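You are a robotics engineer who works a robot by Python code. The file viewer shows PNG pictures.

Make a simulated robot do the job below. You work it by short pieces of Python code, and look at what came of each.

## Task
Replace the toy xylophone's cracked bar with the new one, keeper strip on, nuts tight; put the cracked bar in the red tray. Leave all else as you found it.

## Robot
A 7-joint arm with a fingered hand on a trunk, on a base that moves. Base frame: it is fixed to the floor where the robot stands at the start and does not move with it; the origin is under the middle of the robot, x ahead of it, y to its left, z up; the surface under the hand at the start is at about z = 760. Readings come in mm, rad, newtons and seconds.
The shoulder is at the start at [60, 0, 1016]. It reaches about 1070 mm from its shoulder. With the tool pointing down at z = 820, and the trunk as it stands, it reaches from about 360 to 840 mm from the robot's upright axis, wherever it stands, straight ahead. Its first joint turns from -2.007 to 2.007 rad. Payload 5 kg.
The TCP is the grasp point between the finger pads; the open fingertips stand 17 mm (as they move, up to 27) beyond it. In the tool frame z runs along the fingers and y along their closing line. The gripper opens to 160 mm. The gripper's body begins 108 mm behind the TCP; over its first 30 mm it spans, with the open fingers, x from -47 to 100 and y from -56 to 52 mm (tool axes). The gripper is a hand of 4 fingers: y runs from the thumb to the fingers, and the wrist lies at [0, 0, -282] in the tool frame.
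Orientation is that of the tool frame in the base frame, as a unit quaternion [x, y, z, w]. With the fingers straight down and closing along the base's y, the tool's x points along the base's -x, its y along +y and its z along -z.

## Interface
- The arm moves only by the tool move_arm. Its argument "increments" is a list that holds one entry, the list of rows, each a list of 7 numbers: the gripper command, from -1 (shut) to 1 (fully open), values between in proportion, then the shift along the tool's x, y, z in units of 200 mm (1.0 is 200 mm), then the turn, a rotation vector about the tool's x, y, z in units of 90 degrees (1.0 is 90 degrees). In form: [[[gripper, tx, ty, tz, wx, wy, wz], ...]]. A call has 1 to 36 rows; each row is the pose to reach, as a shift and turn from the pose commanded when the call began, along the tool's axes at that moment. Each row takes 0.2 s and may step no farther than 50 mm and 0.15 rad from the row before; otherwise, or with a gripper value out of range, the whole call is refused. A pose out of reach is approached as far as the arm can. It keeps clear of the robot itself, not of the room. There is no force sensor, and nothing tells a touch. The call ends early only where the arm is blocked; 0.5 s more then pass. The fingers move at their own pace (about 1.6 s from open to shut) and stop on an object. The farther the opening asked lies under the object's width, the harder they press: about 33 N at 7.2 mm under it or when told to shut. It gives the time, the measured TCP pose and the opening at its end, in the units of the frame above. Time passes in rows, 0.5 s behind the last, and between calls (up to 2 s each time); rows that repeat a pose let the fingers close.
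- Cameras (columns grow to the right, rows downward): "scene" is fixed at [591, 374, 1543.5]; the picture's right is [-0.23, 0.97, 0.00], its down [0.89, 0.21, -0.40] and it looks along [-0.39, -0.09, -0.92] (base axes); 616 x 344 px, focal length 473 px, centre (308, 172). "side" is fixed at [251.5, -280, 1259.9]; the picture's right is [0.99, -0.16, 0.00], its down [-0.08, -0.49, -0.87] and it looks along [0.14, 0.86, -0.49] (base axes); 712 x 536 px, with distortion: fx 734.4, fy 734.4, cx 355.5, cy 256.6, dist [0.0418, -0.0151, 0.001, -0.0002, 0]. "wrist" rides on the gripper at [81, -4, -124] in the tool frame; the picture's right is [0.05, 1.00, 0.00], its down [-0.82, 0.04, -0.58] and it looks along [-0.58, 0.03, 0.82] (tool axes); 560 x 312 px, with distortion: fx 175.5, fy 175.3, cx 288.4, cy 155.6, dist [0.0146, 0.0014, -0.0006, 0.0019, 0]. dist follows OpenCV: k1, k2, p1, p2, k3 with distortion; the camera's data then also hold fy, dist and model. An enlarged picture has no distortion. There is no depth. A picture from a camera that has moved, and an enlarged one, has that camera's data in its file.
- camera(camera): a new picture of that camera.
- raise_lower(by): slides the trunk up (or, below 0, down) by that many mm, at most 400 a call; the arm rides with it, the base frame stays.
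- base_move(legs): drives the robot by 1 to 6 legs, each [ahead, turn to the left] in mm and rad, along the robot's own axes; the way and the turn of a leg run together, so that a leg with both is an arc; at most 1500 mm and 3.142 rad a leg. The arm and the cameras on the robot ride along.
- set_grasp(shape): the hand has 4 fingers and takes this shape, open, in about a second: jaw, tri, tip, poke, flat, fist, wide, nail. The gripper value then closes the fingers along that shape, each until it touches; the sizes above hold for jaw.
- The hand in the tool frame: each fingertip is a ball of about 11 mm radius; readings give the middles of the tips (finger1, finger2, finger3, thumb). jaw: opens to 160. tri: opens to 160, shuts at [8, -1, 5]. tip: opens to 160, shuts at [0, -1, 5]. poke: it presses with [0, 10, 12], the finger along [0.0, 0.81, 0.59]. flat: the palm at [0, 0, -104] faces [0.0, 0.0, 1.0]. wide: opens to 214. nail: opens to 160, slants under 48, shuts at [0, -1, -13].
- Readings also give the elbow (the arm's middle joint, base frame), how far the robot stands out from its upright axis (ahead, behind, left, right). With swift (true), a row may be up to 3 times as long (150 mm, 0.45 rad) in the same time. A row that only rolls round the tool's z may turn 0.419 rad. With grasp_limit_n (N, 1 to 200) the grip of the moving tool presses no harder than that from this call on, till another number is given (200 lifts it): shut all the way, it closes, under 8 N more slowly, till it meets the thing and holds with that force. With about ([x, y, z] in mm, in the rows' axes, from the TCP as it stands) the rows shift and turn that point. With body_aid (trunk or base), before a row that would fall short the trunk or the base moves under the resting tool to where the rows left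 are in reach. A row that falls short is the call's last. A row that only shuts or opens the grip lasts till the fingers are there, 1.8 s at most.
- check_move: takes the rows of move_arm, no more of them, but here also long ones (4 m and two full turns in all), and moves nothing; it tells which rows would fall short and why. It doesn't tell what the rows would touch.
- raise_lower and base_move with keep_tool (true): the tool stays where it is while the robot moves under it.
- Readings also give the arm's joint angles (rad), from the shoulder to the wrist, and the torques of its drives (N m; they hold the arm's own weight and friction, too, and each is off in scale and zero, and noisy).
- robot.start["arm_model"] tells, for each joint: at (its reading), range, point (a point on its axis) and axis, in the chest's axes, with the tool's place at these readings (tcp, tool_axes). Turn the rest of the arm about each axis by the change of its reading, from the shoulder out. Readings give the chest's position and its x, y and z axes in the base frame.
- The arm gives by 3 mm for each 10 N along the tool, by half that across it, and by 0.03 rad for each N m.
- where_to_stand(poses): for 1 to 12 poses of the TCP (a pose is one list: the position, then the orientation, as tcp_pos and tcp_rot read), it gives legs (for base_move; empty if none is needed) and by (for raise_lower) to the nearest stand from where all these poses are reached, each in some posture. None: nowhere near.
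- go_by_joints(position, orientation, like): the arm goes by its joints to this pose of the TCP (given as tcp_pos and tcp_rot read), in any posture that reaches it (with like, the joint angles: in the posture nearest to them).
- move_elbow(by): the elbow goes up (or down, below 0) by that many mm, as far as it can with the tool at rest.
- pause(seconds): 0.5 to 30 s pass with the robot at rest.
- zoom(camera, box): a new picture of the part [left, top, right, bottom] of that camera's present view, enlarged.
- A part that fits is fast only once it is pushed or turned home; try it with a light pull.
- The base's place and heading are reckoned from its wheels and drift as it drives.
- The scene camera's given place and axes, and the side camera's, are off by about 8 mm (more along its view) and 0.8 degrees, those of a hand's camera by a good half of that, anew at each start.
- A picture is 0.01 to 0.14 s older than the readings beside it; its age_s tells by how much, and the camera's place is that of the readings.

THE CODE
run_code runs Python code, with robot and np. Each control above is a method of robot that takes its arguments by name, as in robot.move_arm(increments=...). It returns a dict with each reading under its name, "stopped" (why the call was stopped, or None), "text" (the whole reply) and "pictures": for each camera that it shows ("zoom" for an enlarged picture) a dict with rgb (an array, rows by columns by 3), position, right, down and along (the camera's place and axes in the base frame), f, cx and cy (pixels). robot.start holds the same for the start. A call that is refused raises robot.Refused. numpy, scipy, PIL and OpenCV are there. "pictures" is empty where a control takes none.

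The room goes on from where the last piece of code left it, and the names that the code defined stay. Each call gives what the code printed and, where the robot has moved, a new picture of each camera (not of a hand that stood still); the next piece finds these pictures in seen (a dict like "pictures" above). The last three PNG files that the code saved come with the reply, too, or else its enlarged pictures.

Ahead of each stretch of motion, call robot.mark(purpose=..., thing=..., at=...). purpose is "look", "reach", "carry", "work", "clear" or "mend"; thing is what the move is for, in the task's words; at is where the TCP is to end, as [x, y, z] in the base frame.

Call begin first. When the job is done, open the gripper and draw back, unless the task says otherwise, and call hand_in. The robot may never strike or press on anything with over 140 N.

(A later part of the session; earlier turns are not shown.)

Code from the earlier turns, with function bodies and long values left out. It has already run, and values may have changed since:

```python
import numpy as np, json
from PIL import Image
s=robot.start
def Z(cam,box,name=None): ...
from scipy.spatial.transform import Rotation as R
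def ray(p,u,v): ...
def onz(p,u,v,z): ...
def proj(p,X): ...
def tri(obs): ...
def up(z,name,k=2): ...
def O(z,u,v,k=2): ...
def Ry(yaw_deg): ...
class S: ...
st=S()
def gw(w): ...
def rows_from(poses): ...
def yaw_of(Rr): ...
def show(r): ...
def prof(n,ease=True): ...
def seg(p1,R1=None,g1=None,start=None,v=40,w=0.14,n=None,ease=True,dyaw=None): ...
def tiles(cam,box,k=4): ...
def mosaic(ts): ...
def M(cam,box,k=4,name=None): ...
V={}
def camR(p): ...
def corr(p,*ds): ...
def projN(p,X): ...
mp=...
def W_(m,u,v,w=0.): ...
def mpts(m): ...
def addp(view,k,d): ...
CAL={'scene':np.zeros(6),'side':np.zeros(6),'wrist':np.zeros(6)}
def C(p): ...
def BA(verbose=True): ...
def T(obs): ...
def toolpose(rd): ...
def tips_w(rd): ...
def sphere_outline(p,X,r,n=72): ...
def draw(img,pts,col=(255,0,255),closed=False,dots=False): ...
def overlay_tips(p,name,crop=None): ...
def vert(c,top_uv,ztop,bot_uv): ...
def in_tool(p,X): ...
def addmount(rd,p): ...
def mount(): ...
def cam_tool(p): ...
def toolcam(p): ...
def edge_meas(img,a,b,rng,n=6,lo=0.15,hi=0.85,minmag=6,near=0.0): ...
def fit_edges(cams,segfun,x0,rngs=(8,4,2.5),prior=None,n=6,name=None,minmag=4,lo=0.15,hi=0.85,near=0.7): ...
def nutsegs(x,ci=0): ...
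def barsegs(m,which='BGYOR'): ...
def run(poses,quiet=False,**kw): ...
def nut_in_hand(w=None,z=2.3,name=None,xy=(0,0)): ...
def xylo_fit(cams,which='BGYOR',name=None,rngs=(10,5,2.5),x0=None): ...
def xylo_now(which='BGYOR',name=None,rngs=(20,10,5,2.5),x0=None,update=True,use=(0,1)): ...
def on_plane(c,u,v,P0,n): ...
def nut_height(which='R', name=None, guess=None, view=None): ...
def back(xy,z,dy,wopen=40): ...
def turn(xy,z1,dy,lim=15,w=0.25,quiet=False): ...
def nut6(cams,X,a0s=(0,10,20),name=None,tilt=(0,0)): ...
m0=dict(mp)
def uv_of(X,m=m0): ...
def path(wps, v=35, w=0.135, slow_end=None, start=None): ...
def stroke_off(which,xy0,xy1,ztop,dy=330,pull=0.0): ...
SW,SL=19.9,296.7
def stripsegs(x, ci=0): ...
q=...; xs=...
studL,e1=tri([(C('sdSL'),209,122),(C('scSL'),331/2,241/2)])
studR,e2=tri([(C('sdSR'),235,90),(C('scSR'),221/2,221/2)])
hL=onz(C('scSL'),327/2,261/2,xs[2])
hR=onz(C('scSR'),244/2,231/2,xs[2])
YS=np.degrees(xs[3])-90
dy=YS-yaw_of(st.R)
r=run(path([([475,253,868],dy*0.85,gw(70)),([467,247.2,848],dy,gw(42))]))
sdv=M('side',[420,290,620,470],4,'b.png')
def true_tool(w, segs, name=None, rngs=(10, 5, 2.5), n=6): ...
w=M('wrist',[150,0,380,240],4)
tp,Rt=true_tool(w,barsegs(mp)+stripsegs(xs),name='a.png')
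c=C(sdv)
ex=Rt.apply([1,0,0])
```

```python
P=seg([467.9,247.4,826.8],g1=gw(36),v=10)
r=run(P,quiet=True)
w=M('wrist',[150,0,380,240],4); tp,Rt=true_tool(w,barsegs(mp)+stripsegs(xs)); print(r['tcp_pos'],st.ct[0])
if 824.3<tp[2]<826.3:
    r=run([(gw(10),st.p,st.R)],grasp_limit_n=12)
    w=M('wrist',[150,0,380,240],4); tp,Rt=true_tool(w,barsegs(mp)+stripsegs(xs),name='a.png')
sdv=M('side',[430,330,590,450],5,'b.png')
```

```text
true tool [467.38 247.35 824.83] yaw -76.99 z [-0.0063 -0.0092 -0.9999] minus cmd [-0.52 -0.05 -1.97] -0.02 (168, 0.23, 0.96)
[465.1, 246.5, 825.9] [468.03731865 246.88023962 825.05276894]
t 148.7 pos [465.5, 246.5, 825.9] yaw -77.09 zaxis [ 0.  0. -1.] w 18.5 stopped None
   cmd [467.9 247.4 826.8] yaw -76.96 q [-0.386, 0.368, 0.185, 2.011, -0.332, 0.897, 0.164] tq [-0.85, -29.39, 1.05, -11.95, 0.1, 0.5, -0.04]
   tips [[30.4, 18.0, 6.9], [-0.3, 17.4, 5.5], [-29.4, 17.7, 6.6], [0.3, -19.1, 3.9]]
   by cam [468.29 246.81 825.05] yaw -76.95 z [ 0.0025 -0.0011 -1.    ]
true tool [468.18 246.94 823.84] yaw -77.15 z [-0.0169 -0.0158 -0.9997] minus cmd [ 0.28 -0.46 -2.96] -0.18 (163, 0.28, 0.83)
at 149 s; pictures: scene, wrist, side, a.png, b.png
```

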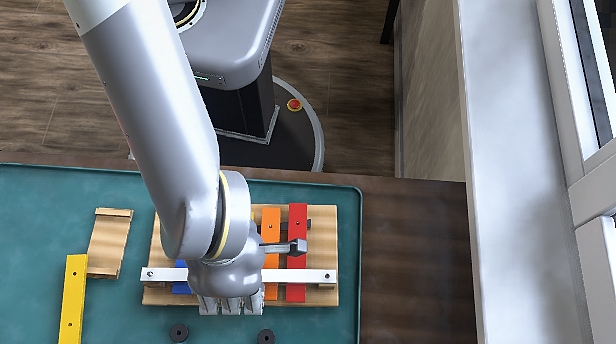

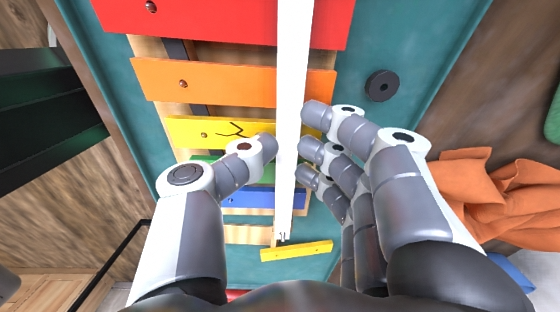

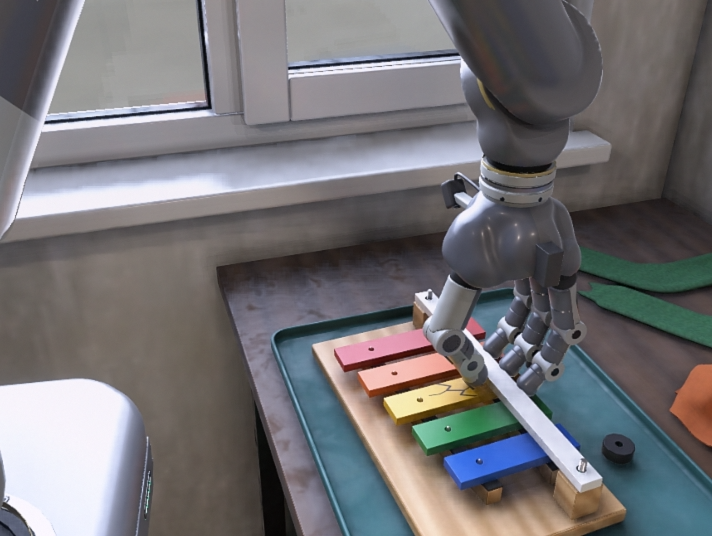

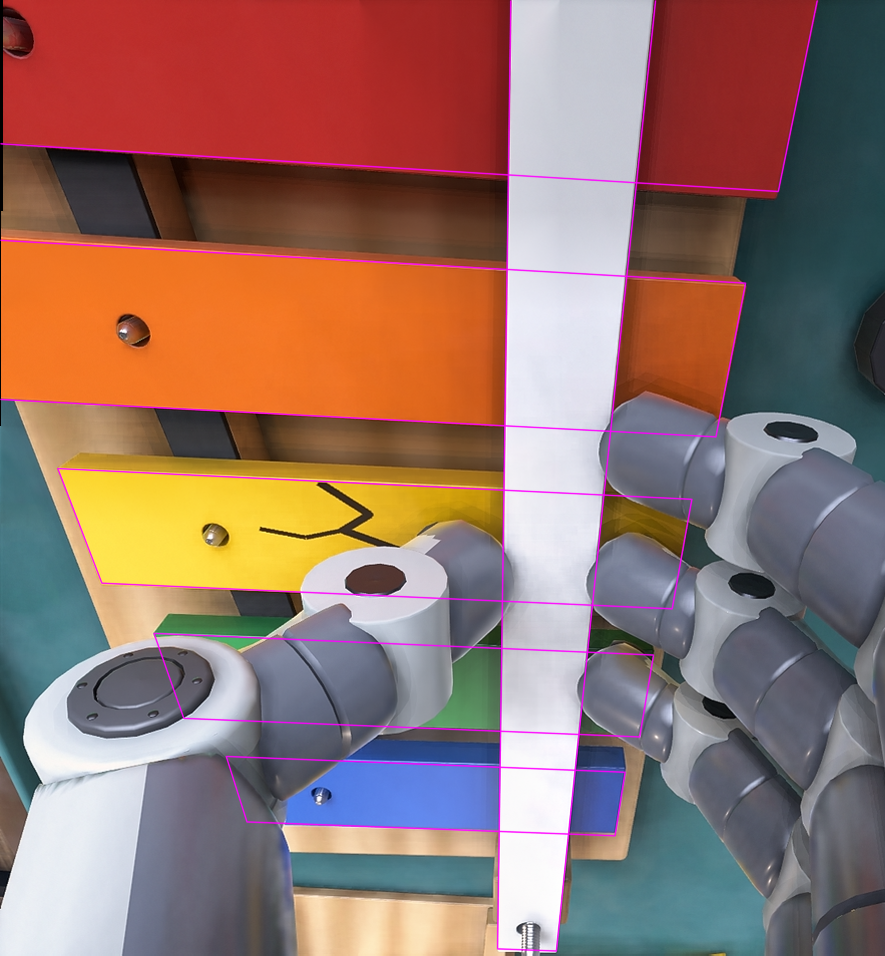

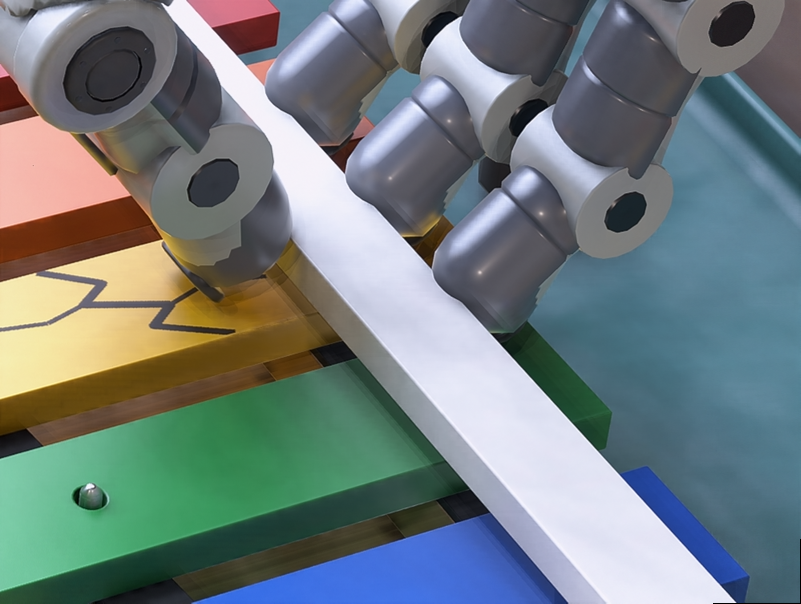

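```python
robot.mark(purpose='carry',thing='keeper strip',at=[555,241,794])
r=run(seg(st.p+[0,0,28],v=6))
def strip_now(x0,name=None,rngs=(14,7,4,2.5),cams=('side','scene')):
    cs=[]
    pts=np.array(stripsegs(x0)).reshape(-1,3)
    for cam in cams:
        uv=np.array([proj(corr(s['pictures'][cam],CAL[cam]),X) for X in pts])
        cs.append(C(M(cam,[*(uv.min(0)-14),*(uv.max(0)+14)],4 if cam=='side' else 5)))
    x0=np.r_[x0,0,0] if len(x0)==4 else x0
    x,q=fit_edges(cs,stripsegs,x0,rngs=rngs,n=4,name=name,prior=[5,5,5,.05,.05,.1])
    print('strip',x[:3].round(2),np.degrees(x[3:]).round(2),q); return x,cs
x1,cs=strip_now(xs+[0,0,28,0],name='a.png')
```

```text
t 150.6 pos [467.3, 247.7, 855.4] yaw -76.93 zaxis [ 0.  0. -1.] w 18.3 stopped None
   cmd [467.9 247.4 854.8] yaw -76.96 q [-0.38, 0.325, 0.188, 1.988, -0.34, 0.976, 0.129] tq [-0.7, -29.3, 0.69, -12.92, 0.05, -0.05, -0.01]
   tips [[30.4, 18.0, 6.9], [-0.3, 17.4, 5.5], [-29.4, 17.7, 6.6], [-0.2, -21.2, 3.3]]
   by cam [468.11 247.42 854.49] yaw -77.03 z [-0.0003  0.     -1.    ]
strip [466.77 247.65 847.81] [13.51 -0.18 -1.72] (131, 0.2, 0.95)
at 151 s; pictures: scene, wrist, side
```

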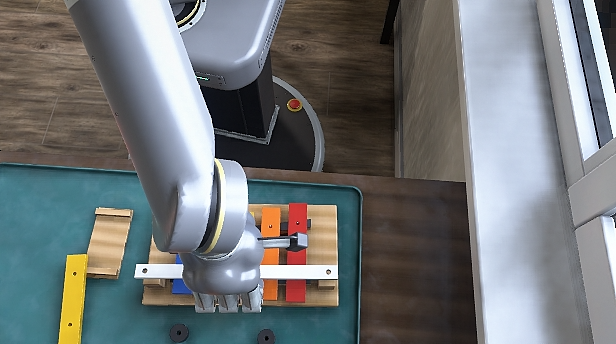

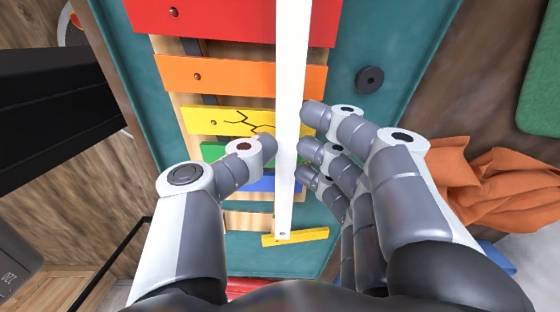

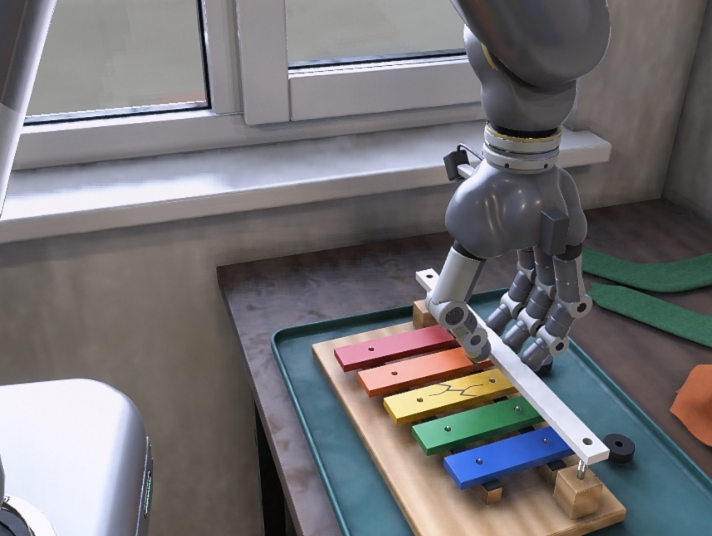

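```python
scN=M('scene',[160,315,285,344],6); wN=M('wrist',[340,50,400,110],6); sdN=M('side',[590,420,650,475],6)
ts=tiles('scene',[160,300,285,344],6); scN=M('scene',[160,290,285,344],6)
X=onz(C(scN),*( (np.array([179,333])-[308,172])*scN['f']/472.6+[scN['cx'],scN['cy']]),780.5); print(X)
nA=nut6([C(scN),C(sdN)],X,name='a.png')
X=onz(C(scN),*( (np.array([265.5,338])-[308,172])*scN['f']/472.6+[scN['cx'],scN['cy']]),780.5); print(X)
nB=nut6([C(scN),C(wN)],X,name='b.png')
print(uv_of(nA),uv_of(nB))
```

```text
[566.46929732 176.85539707 780.5       ]
nut [566.44 176.64 780.14] ang 16.6 tilt [-1.   0.7] (72, 0.39, 0.93)
[542.0717925  307.32539054 780.5       ]
nut [542.14 308.66 780.55] ang 25.2 tilt [3.3 0.2] (60, 0.22, 0.95)
[121.2 -83.3] [121.   50.9]
at 151 s; pictures: a.png, b.png
```

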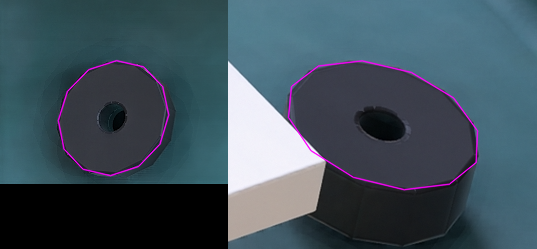

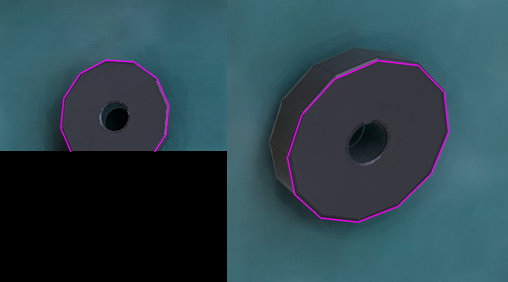

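```python
SC=W_(m0,122.5,-16.2)[:2]; print(SC)
tgt=np.r_[SC+[0.9,-0.2],796.0]
dy=(10.4-0.47-90)-yaw_of(st.R)
P=path([([*(tgt[:2]+[-20,0]),852],dy*0.9,None),([*tgt[:2],825],dy,None),(tgt,dy,None)],v=20,slow_end=0.01)
print(len(P)); r=run(P)
x1,cs=strip_now(np.r_[SC,788.5,np.radians(10.4)],name='a.png')
sdv=M('side',[500,340,680,490],4,'b.png')
```

```text
[555.66628783 242.89587927]
9
t 152.8 pos [556.4, 243.0, 795.6] yaw -79.86 zaxis [ 0.0005 -0.0056 -1.    ] w 18.3 stopped None
   cmd [556.6 242.7 796. ] yaw -80.07 q [-0.321, 0.574, 0.171, 1.766, -0.38, 0.944, 0.129] tq [-0.31, -36.37, 1.21, -13.47, 0.09, -0.15, -0.08]
   tips [[30.4, 18.0, 6.9], [-0.3, 17.4, 5.5], [-29.4, 17.7, 6.6], [-0.2, -21.2, 3.3]]
   by cam [556.81 242.77 795.3 ] yaw -79.91 z [ 0.0011 -0.001  -1.    ]
strip [555.92 243.67 789.83] [10.7  -0.23 -1.85] (96, 0.22, 0.92)
at 153 s; pictures: scene, wrist, side, b.png
```

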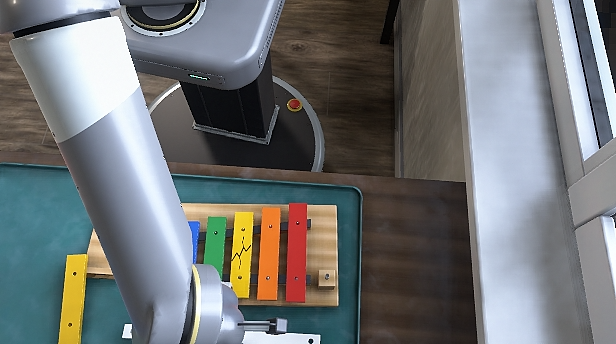

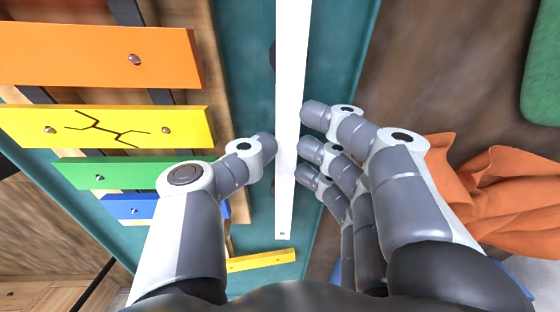

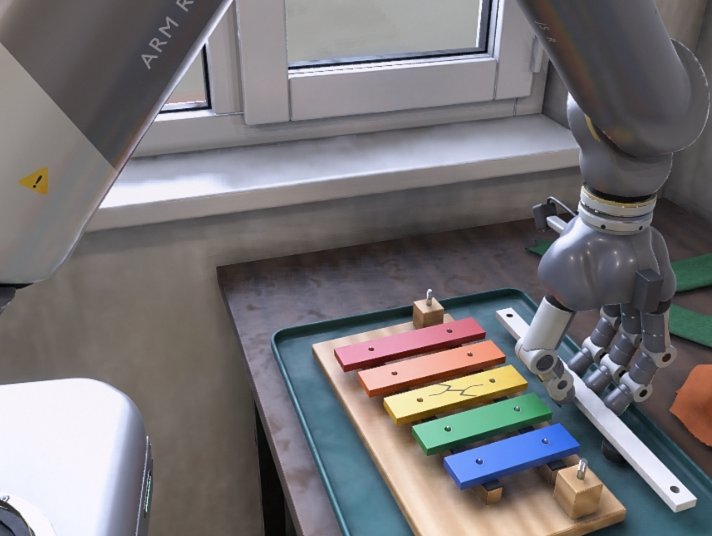

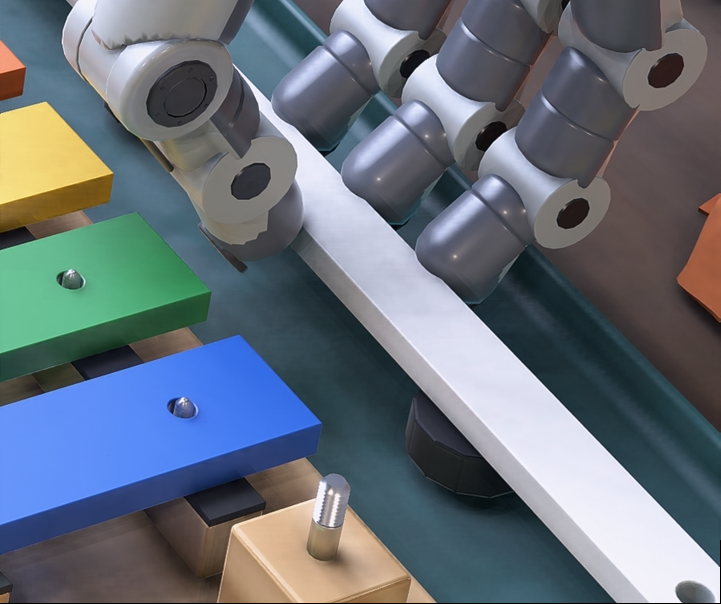

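```python
r=run(seg(st.p+[0,0,-1.3],n=1),quiet=True)
robot.mark(purpose='clear',thing='keeper strip',at=[520,240,865])
r=run([(gw(30),st.p,st.R)],quiet=True)
r=run(path([([556.6,242.7,835],0,None),([520,241,866],1,gw(70))]),quiet=True)
robot.mark(purpose='reach',thing='cracked bar',at=[430,238,807])
r=robot.set_grasp(shape='tip'); st.g=1.0
dy=np.degrees(mp['yaw'])-90-yaw_of(st.R)
r=run(path([([445,239,862],dy,None),([430.5,238.4,842],dy,None)]))
w=M('wrist',[120,0,450,240],4,'a.png'); V['wY']=w
x1,cs=strip_now(np.r_[SC,788.5,np.radians(10.4)],name='b.png')
```

```text
t 158.2 pos [428.0, 238.7, 840.8] yaw -76.19 zaxis [-0.0016  0.0012 -1.    ] w 159.2 stopped None
   cmd [430.5 238.4 842. ] yaw -76.30 q [-0.365, 0.272, 0.232, 2.112, -0.325, 0.895, 0.176] tq [0.0, -25.79, 0.82, -13.05, 0.12, -0.02, -0.07]
   tips [[29.4, 125.1, -15.4], [0.3, 90.6, 5.6], [-30.2, 123.6, -13.1], [0.5, -91.5, 4.6]]
   by cam [429.47 238.81 839.29] yaw -76.16 z [-0.0019 -0.0004 -1.    ]
strip [556.31 244.14 788.6 ] [10.91 -0.02 -0.28] (142, 0.03, 0.96)
at 158 s; pictures: scene, wrist, side, a.png
```

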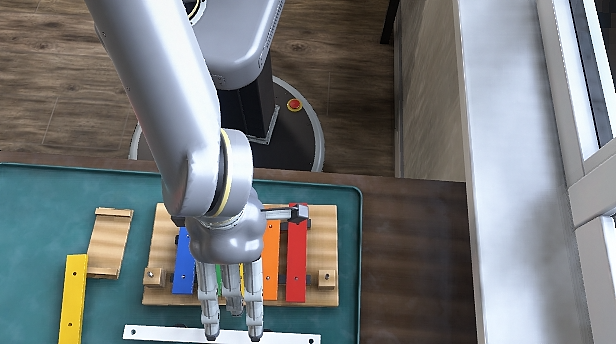

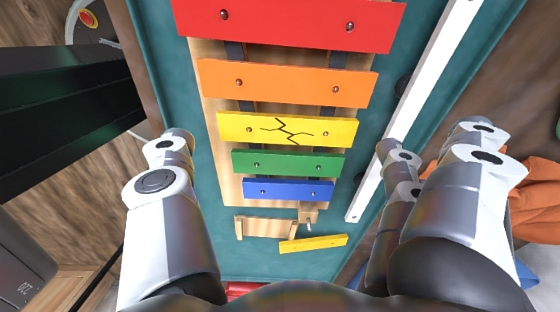

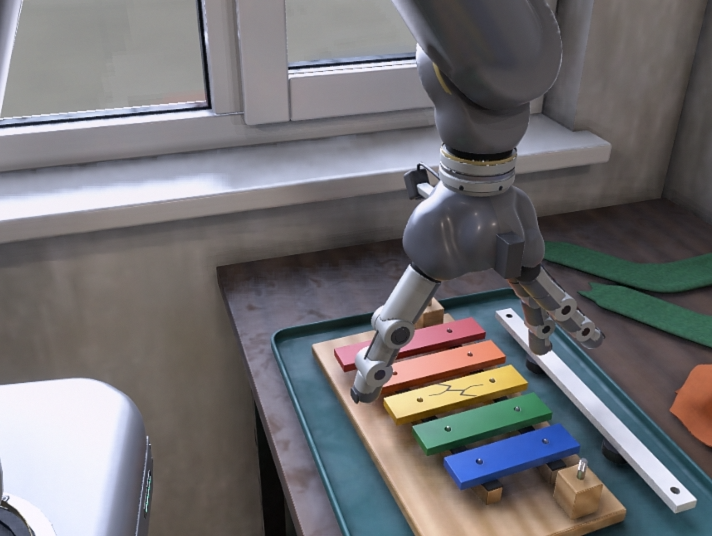

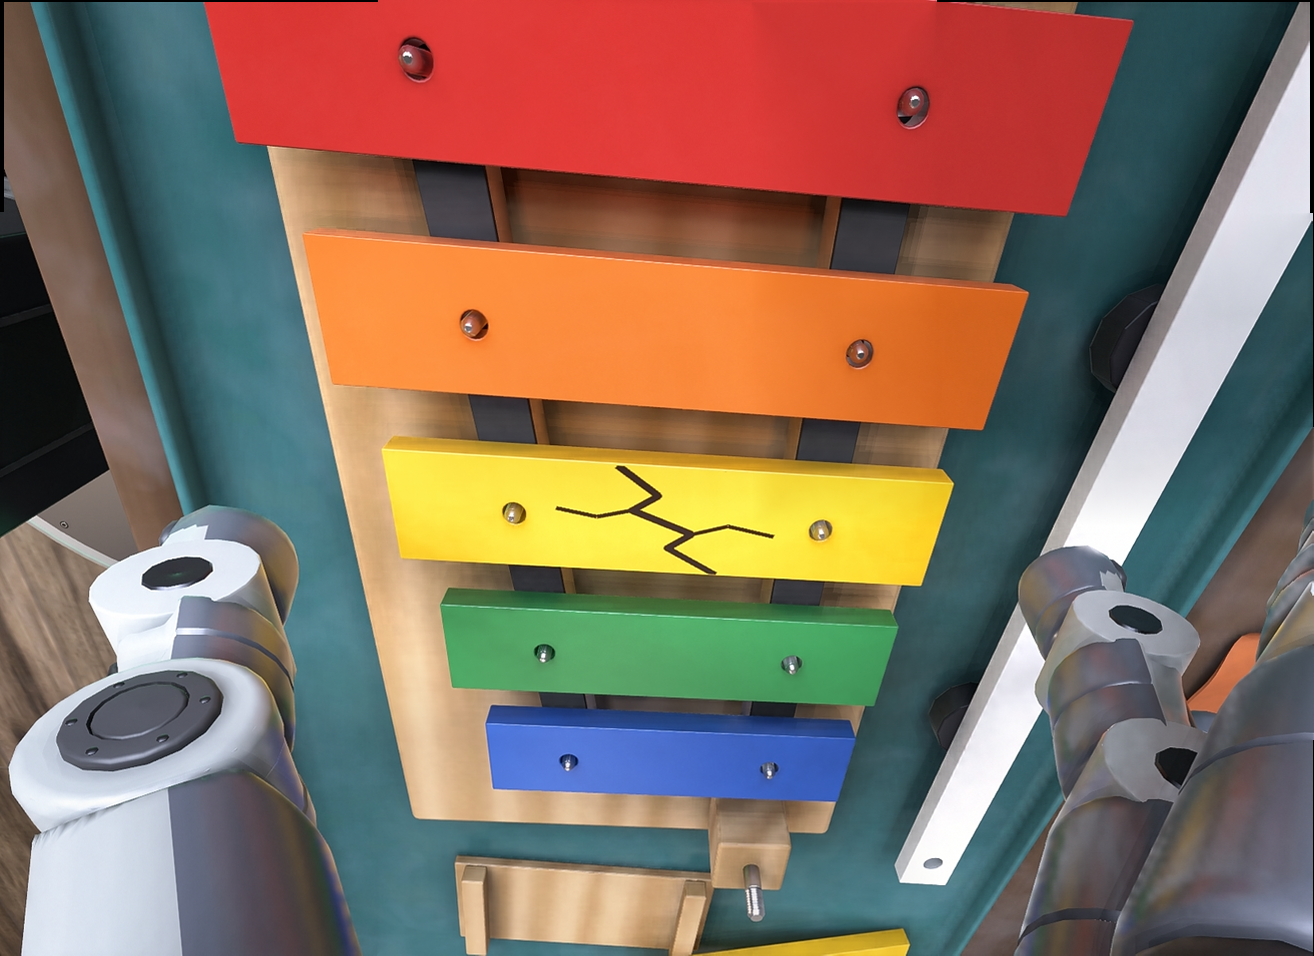

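```python
BL,BW,BT=137.2,29.35,8.5
def barpose(x):
    Rm=R.from_euler('z',x[3])
    if len(x)>4: Rm=Rm*R.from_rotvec([x[4],x[5],0])
    return np.array(x[:3]),Rm
def onebar(x,ci=0):
    p,Rm=barpose(x); cs=Rm.apply([[-BL/2,-BW/2,0],[-BL/2,BW/2,0],[BL/2,BW/2,0],[BL/2,-BW/2,0]])+p
    sg=[[cs[0],cs[1]],[cs[2],cs[3]]]
    for a,b in ((1,2),(0,3)):
        for k in range(3): sg.append([cs[a]+(cs[b]-cs[a])*k/3,cs[a]+(cs[b]-cs[a])*(k+1)/3])
    return sg
tc=toolcam(w)
xb,q=fit_edges([tc],onebar,[0,0,33.5,np.pi/2],rngs=(14,7,4,2.5),n=5,name='a.png'); print('bar in tool',xb[:3].round(2),np.degrees(xb[3]),q)
sdv=M('side',[375,355,540,435],5)
xw,q=fit_edges([C(sdv)],lambda x,ci:onebar([x[0],x[1],mp['z'],x[2]]),[mp['x'],mp['y'],mp['yaw']],rngs=(10,5,2.5),n=5,name='b.png'); print('bar by side',xw[:2].round(2),np.degrees(xw[2]),q)
tp,Rt=true_tool(w,barsegs(mp))
```

```text
bar in tool [-0.04 -0.04 33.69] 90.72966097482094 (40, 0.46, 0.95)
bar by side [429.89 238.31] 13.358352293118696 (40, 0.27, 1.0)
true tool [430.21 238.97 840.63] yaw -76.16 z [-0.0039 -0.0076 -1.    ] minus cmd [-0.29  0.57 -1.37] 0.14 (110, 0.25, 0.87)
at 158 s; pictures: a.png, b.png
```

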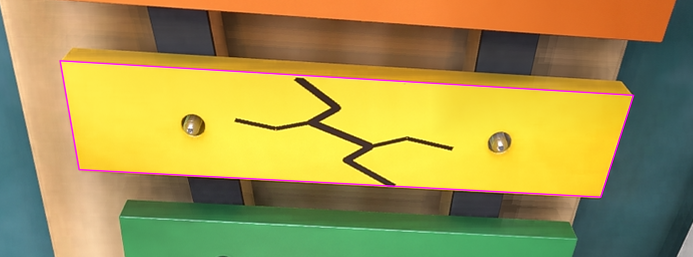

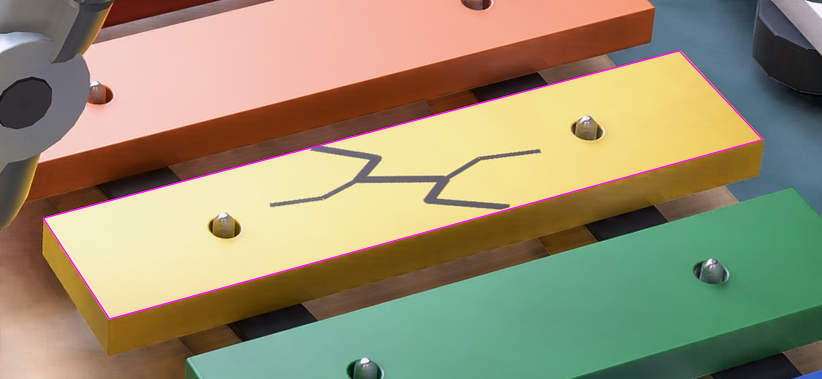

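```python
r=run(seg([430.4,238.2,809.0],dyaw=-0.5,g1=gw(152),v=14),quiet=True)
def bar_in_hand(z,name=None,six=False,x0=None):
    w=M('wrist',[170,95,410,200],5); tc=toolcam(w)
    if x0 is None: x0=[0,0,z,np.pi/2]+([0,0] if six else [])
    xb,q=fit_edges([tc],onebar,x0,rngs=(14,7,4,2.5),n=5,name=name,prior=[5,5,5,.1,.3,.1][:len(x0)]); print('bar in tool',xb[:3].round(2),np.degrees(xb[3:]).round(2),q); return xb,w
xb,w=bar_in_hand(0.7)
if abs(xb[0])<1.5 and abs(xb[2]-0.7)<1.5:
    r=run([(gw(126),st.p,st.R)],grasp_limit_n=15)
    xb,w=bar_in_hand(0.7,six=True)
    robot.mark(purpose='carry',thing='cracked bar',at=[510,-305,790])
    r=run(seg(st.p+[0,0,25],v=6))
    xb,w=bar_in_hand(0.7,name='a.png',six=True)
sdv=M('side',[350,320,570,450],4,'b.png')
```

```text
bar in tool [ 0.25 -0.23  1.53] [90.51] (40, 0.49, 0.82)
t 160.3 pos [430.2, 238.9, 810.0] yaw -76.76 zaxis [-0.0028 -0.0003 -1.    ] w 135.0 stopped None
   cmd [430.4 238.2 809. ] yaw -76.80 q [-0.374, 0.332, 0.222, 2.131, -0.319, 0.805, 0.229] tq [-0.47, -26.74, 0.65, -11.3, -0.01, -0.29, -0.03]
   tips [[29.4, 110.9, -4.3], [-0.6, 75.4, 6.8], [-30.0, 112.5, -4.9], [0.2, -78.5, 4.8]]
   by cam [430.59 238.12 809.25] yaw -76.78 z [-0.0028 -0.0015 -1.    ]
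bar in tool [ 0.2  -1.02  2.67] [90.11 -1.57  0.31] (37, 0.04, 0.95)
t 162.0 pos [430.5, 238.0, 834.0] yaw -76.76 zaxis [ 0.  0. -1.] w 138.1 stopped None
   cmd [430.4 238.2 834. ] yaw -76.80 q [-0.365, 0.286, 0.229, 2.115, -0.321, 0.874, 0.19] tq [-0.37, -26.77, 0.79, -11.97, 0.07, -0.08, -0.05]
   tips [[30.4, 94.8, 3.5], [-0.6, 75.4, 6.8], [-30.3, 96.1, 4.6], [0.2, -78.5, 4.8]]
   by cam [430.23 238.36 833.34] yaw -76.62 z [-0.0027 -0.     -1.    ]
bar in tool [ 0.13 -1.12  2.39] [90.08 -1.53  0.03] (37, 0.02, 0.95)
at 162 s; pictures: scene, wrist, side, a.png, b.png
```

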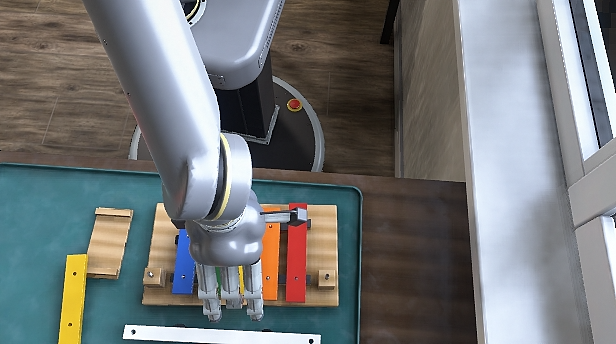

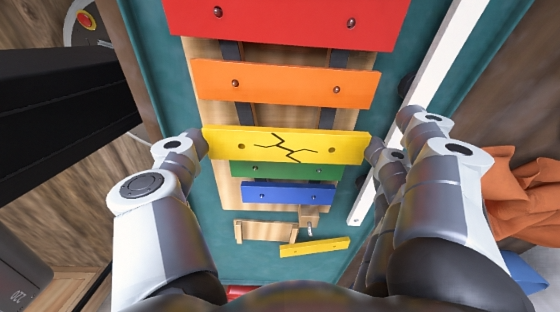

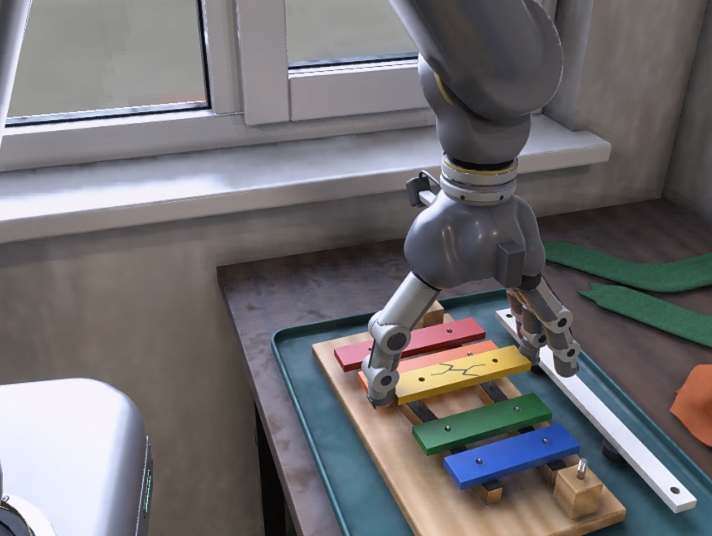

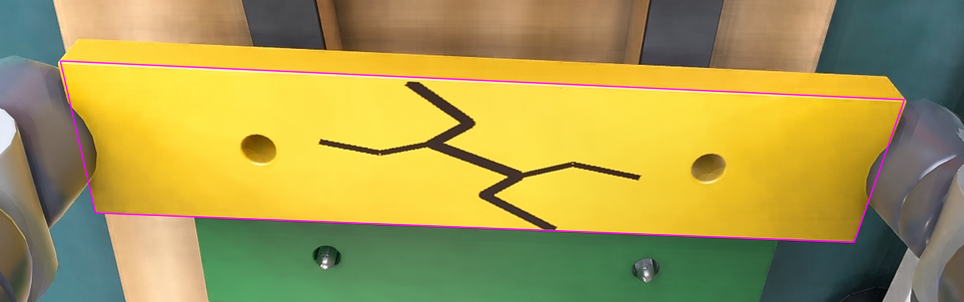

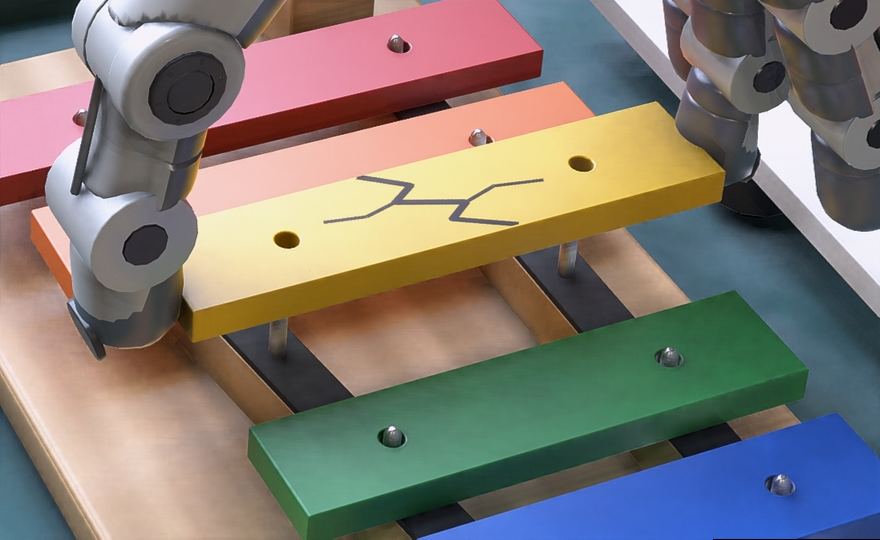

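```python
r=run(path([([436,215,875],-1,None),([480,-60,895],-7,None),([500,-200,885],-10,None)],v=45))
w=M('wrist',[130,130,450,290],4,'a.png'); V['wT1']=w
xb,w=bar_in_hand(2.4,six=True)
```

```text
t 164.9 pos [500.3, -199.3, 882.8] yaw -86.44 zaxis [-0.0056 -0.003  -1.    ] w 138.1 stopped None
   cmd [ 500. -200.  885.] yaw -86.80 q [0.288, 0.297, -0.155, 1.939, -0.236, 1.068, -0.817] tq [-0.8, -29.3, -1.32, -13.34, -0.01, -0.14, -0.03]
   tips [[30.4, 94.8, 3.5], [-0.6, 75.4, 6.8], [-29.2, 95.1, 3.9], [0.2, -78.5, 4.8]]
   by cam [ 500.49 -200.24  883.83] yaw -86.52 z [-0.0029 -0.0019 -1.    ]
bar in tool [-0.49 -0.54  2.97] [90.01 -0.48  0.09] (38, 0.01, 0.97)
at 165 s; pictures: scene, wrist, side, a.png
```

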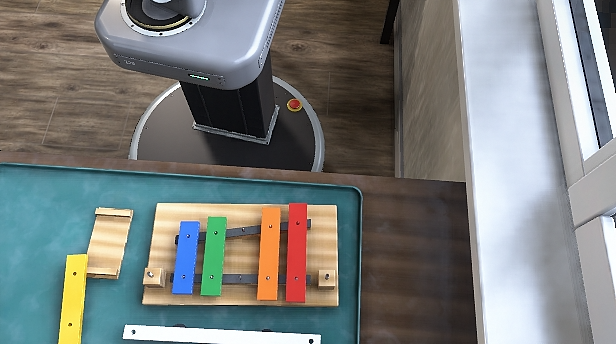

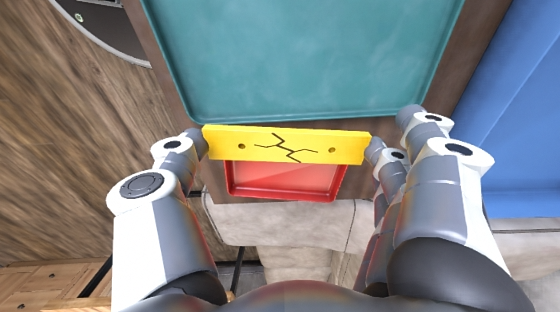

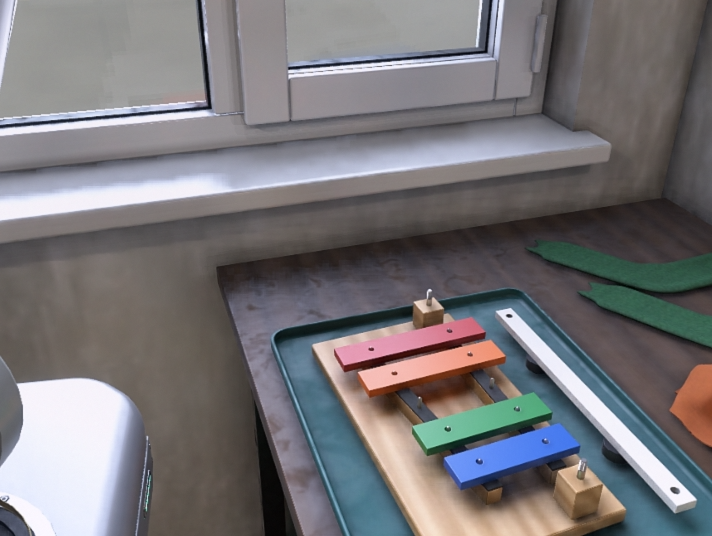

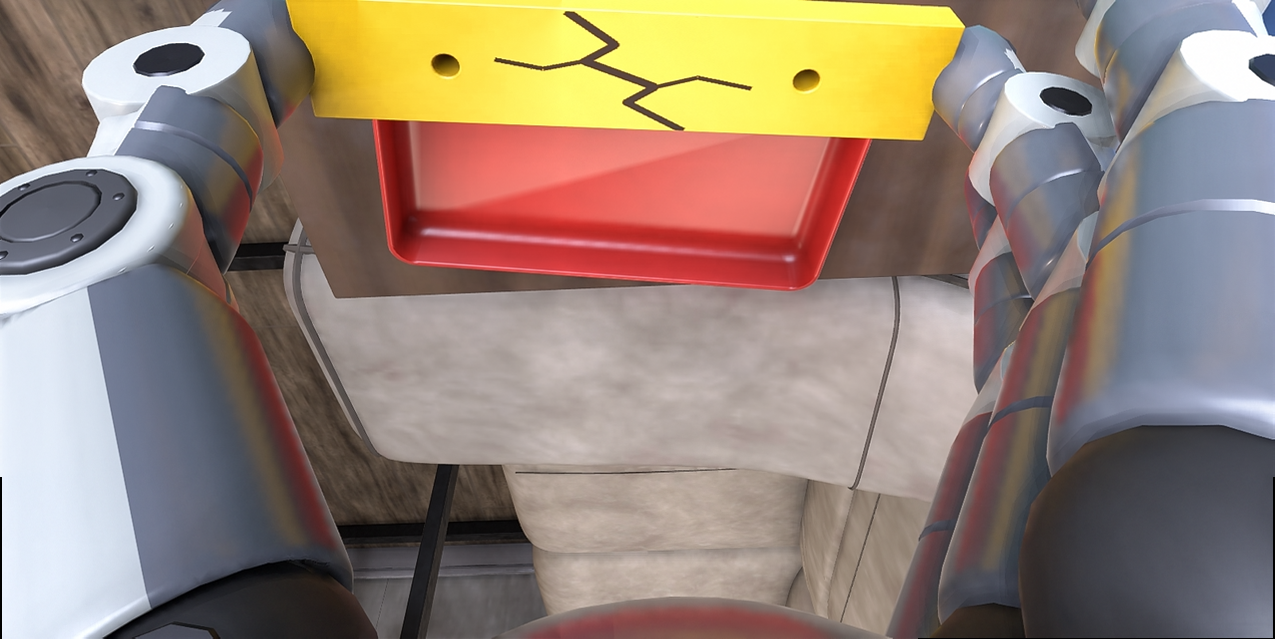

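```python
c=C('wT1'); c1=C('w1b')
print(tri([(c,812,286),(c1,457,324)]))
for z in (780,785,790,795):
    print(z,'far rim',[onz(c,u,v,z).round(0)[:2].tolist() for u,v in[(410,264),(795,290)]],'w1b far',[onz(c1,u,v,z).round(0)[:2].tolist() for u,v in[(135,271),(445,326)]],
      'ends',[onz(c,u,v,z).round(0)[:2].tolist() for u,v in[(373,122),(387,245),(870,141),(820,275)]],'w1b end',[onz(c1,u,v,z).round(0)[:2].tolist() for u,v in[(516,246),(467,317)]])
print('floor',[onz(c,u,v,762).round(0)[:2].tolist() for u,v in[(412,125),(418,214),(830,140),(797,236)]])
V['sdP']=M('side',[390,365,510,425],6,'a.png'); V['scP']=M('scene',[215,215,270,295],6,'b.png')
V['sdAll']=M('side',[305,280,640,536],4); V['scAll']=M('scene',[130,195,350,315],5)
```

```text
(array([ 612.6, -381.2,  776.1]), [0.3, 0.3])
780 far rim [[418.0, -382.0], [603.0, -380.0]] w1b far [[425.0, -382.0], [605.0, -378.0]] ends [[408.0, -299.0], [408.0, -370.0], [611.0, -287.0], [612.0, -369.0]] w1b end [[612.0, -276.0], [613.0, -363.0]]
785 far rim [[419.0, -376.0], [600.0, -375.0]] w1b far [[425.0, -371.0], [602.0, -367.0]] ends [[410.0, -295.0], [410.0, -364.0], [608.0, -283.0], [609.0, -363.0]] w1b end [[609.0, -267.0], [610.0, -352.0]]
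790 far rim [[421.0, -370.0], [598.0, -369.0]] w1b far [[425.0, -361.0], [599.0, -357.0]] ends [[412.0, -291.0], [411.0, -359.0], [605.0, -279.0], [607.0, -358.0]] w1b end [[606.0, -258.0], [607.0, -342.0]]
795 far rim [[422.0, -364.0], [595.0, -363.0]] w1b far [[425.0, -350.0], [596.0, -346.0]] ends [[413.0, -287.0], [413.0, -353.0], [603.0, -276.0], [604.0, -352.0]] w1b end [[603.0, -249.0], [604.0, -331.0]]
floor [[418.0, -313.0], [418.0, -367.0], [602.0, -301.0], [603.0, -362.0]]
at 165 s; pictures: a.png, b.png
```

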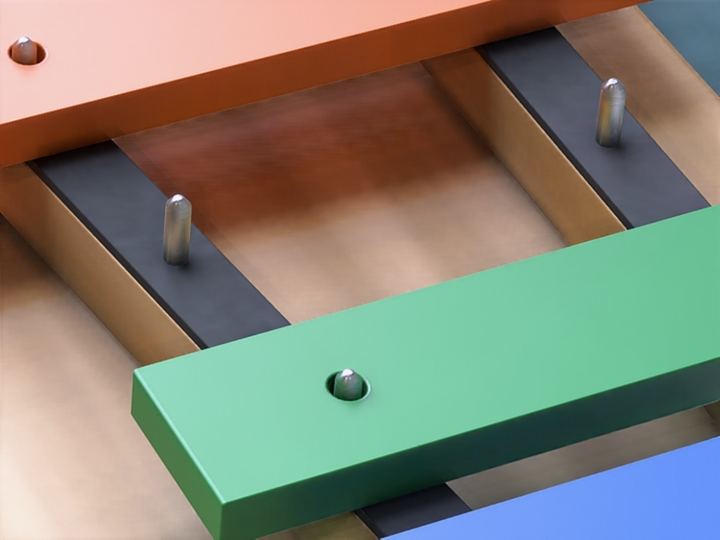

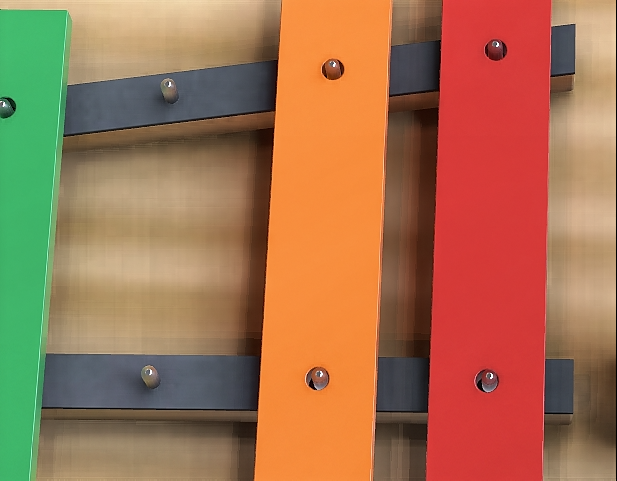

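```python
pin_n,e1=tri([(C('sdP'),179,197),(C('scP'),169,85)]); pin_f,e2=tri([(C('sdP'),614,81),(C('scP'),150,372)])
pb_n,e3=tri([(C('sdP'),176,259),(C('scP'),171,96)]); pb_f,e4=tri([(C('sdP'),609,141),(C('scP'),153,381)])
print('pin tips',pin_n,e1,pin_f,e2,'bases',pb_n,e3,pb_f,e4)
print((pin_n+pin_f)/2,np.linalg.norm(pin_f-pin_n),np.degrees(np.arctan2(*(pin_f-pin_n)[1::-1])))
robot.mark(purpose='carry',thing='cracked bar',at=[513,-327,790])
Rt_=R.from_rotvec([0,np.radians(-5),0])*Ry(-89.4)
P=seg([513,-327,830],Rt_,v=35)
r=run(P)
w=M('wrist',[100,40,470,230],4,'a.png'); V['wT2']=w
```

```text
pin tips [392.4 229.9 809.4] [0.0, 0.0] [467.3 247.4 809.6] [0.0, 0.0] bases [392.2 229.  797.8] [0.1, 0.1] [467.4 246.8 797.9] [0.1, 0.1]
[429.85 238.65 809.5 ] 76.91748825852288 13.150948680944701
t 166.5 pos [512.3, -328.1, 829.9] yaw -89.59 zaxis [ 0.0848 -0.0025 -0.9964] w 138.1 stopped None
   cmd [ 513. -327.  830.] yaw -89.40 q [0.524, 0.496, -0.164, 1.798, -0.063, 0.927, -1.042] tq [-0.9, -35.96, -1.89, -13.31, 0.26, -0.22, -0.01]
   tips [[30.4, 94.8, 3.5], [-0.6, 75.4, 6.8], [-29.2, 95.1, 3.9], [0.2, -78.5, 4.8]]
   by cam [ 512.9  -328.41  829.65] yaw -89.47 z [ 0.0865 -0.002  -0.9963]
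at 167 s; pictures: scene, wrist, side, a.png
```

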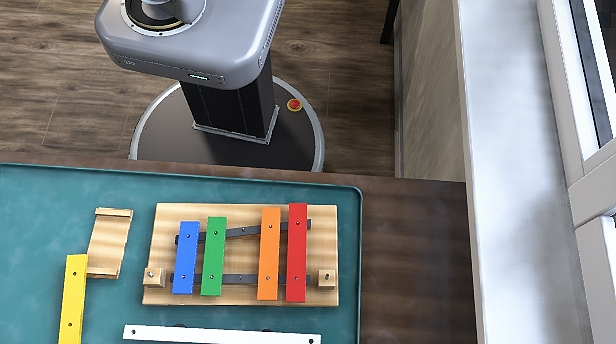

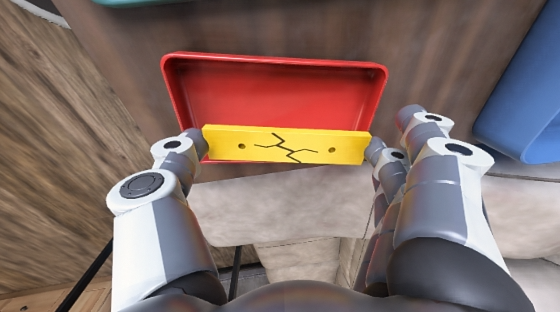

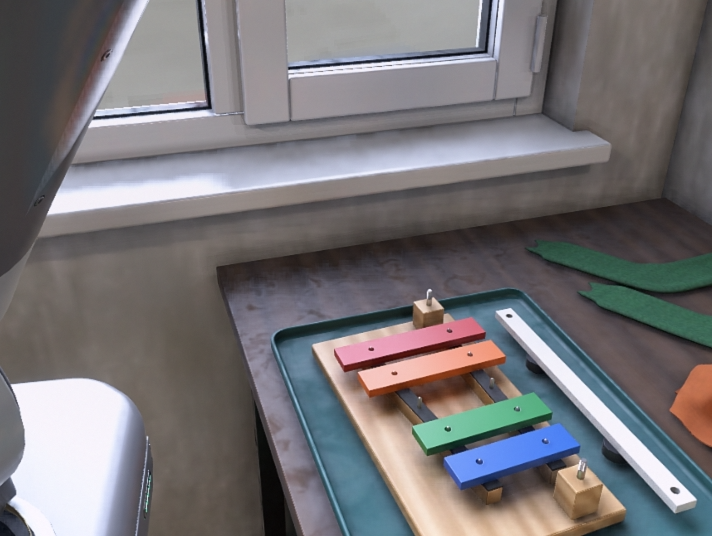

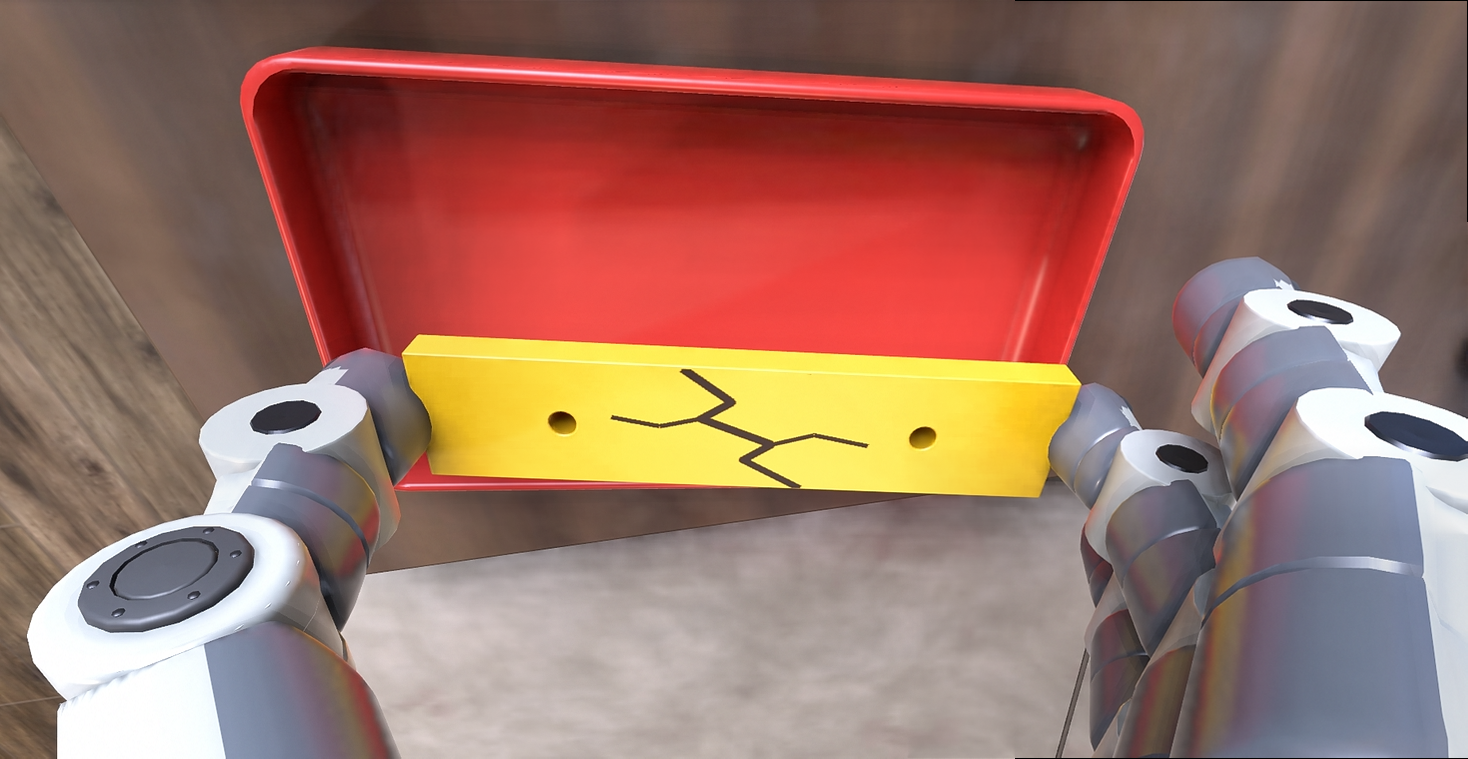

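```python
c2=C('wT2')
for z in (776,780,784):
    print(z,'T2 ends',[onz(c2,u,v,z).round(1)[:2].tolist() for u,v in[(243,115),(322,360),(1141,155),(1070,360)]],'near',[onz(c2,u,v,z).round(1)[:2].tolist() for u,v in[(310,70),(1085,110)]],'far',onz(c2,420,490,z).round(1))
    print('    T1 ends',[onz(c,u,v,z).round(1)[:2].tolist() for u,v in[(373,122),(387,245),(870,141),(820,275)]],'w1b near',[onz(c1,u,v,z).round(1)[:2].tolist() for u,v in[(165,170),(500,238)]],'far',onz(c,410,264,z).round(1))
```

```text
776 T2 ends [[404.9, -280.4], [405.4, -339.3], [613.8, -279.1], [614.8, -336.1]] near [[421.1, -270.9], [595.5, -269.8]] far [ 421.7 -382.7  776. ]
    T1 ends [[406.6, -302.2], [406.4, -374.2], [612.7, -289.5], [614.1, -372.9]] w1b near [[422.9, -281.8], [603.7, -278.9]] far [ 416.3 -386.2  776. ]
780 T2 ends [[407.0, -279.6], [407.4, -337.2], [611.2, -278.3], [612.1, -334.1]] near [[422.8, -270.4], [593.2, -269.3]] far [ 423.4 -379.6  780. ]
    T1 ends [[408.0, -299.1], [407.9, -369.8], [610.6, -286.6], [612.0, -368.6]] w1b near [[423.0, -274.6], [601.4, -271.7]] far [ 417.5 -381.6  780. ]
784 T2 ends [[409.0, -278.9], [409.4, -335.1], [608.5, -277.6], [609.4, -332.1]] near [[424.4, -269.9], [591.0, -268.8]] far [ 425.  -376.6  784. ]
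    T1 ends [[409.4, -295.9], [409.3, -365.5], [608.5, -283.6], [609.8, -364.2]] w1b near [[423.2, -267.3], [599.2, -264.5]] far [ 418.8 -377.   784. ]
at 167 s; pictures: none, as the robot has not moved
```

```python
Rt_=R.from_rotvec([0,np.radians(-6),0])*Ry(-89.5)
r=run(seg([512,-324,792],Rt_,v=12),quiet=True); print(r['tcp_pos'],st.ct[0])
r=run([(gw(135),st.p,st.R)])
xb,w=bar_in_hand(2.4,six=True)
w=M('wrist',[100,40,470,230],3,'a.png')
```

```text
[511.3, -323.5, 792.2] [ 512.02800297 -323.96040706  793.04630617]
t 168.3 pos [511.5, -323.4, 792.3] yaw -89.59 zaxis [ 0.1016  0.0004 -0.9948] w 138.1 stopped None
   cmd [ 512. -324.  792.] yaw -89.50 q [0.539, 0.539, -0.141, 1.84, 0.0, 0.812, -1.035] tq [-0.49, -36.12, -1.58, -12.96, 0.21, -0.08, -0.05]
   tips [[30.4, 94.8, 3.5], [-0.6, 75.4, 6.8], [-29.2, 95.1, 3.9], [0.2, -78.5, 4.8]]
   by cam [ 512.17 -323.87  793.16] yaw -89.54 z [ 0.1017  0.0008 -0.9948]
bar in tool [ 0.11 -1.04  2.49] [89.96 -1.8   0.16] (37, 0.02, 1.0)
at 168 s; pictures: scene, wrist, side, a.png
```

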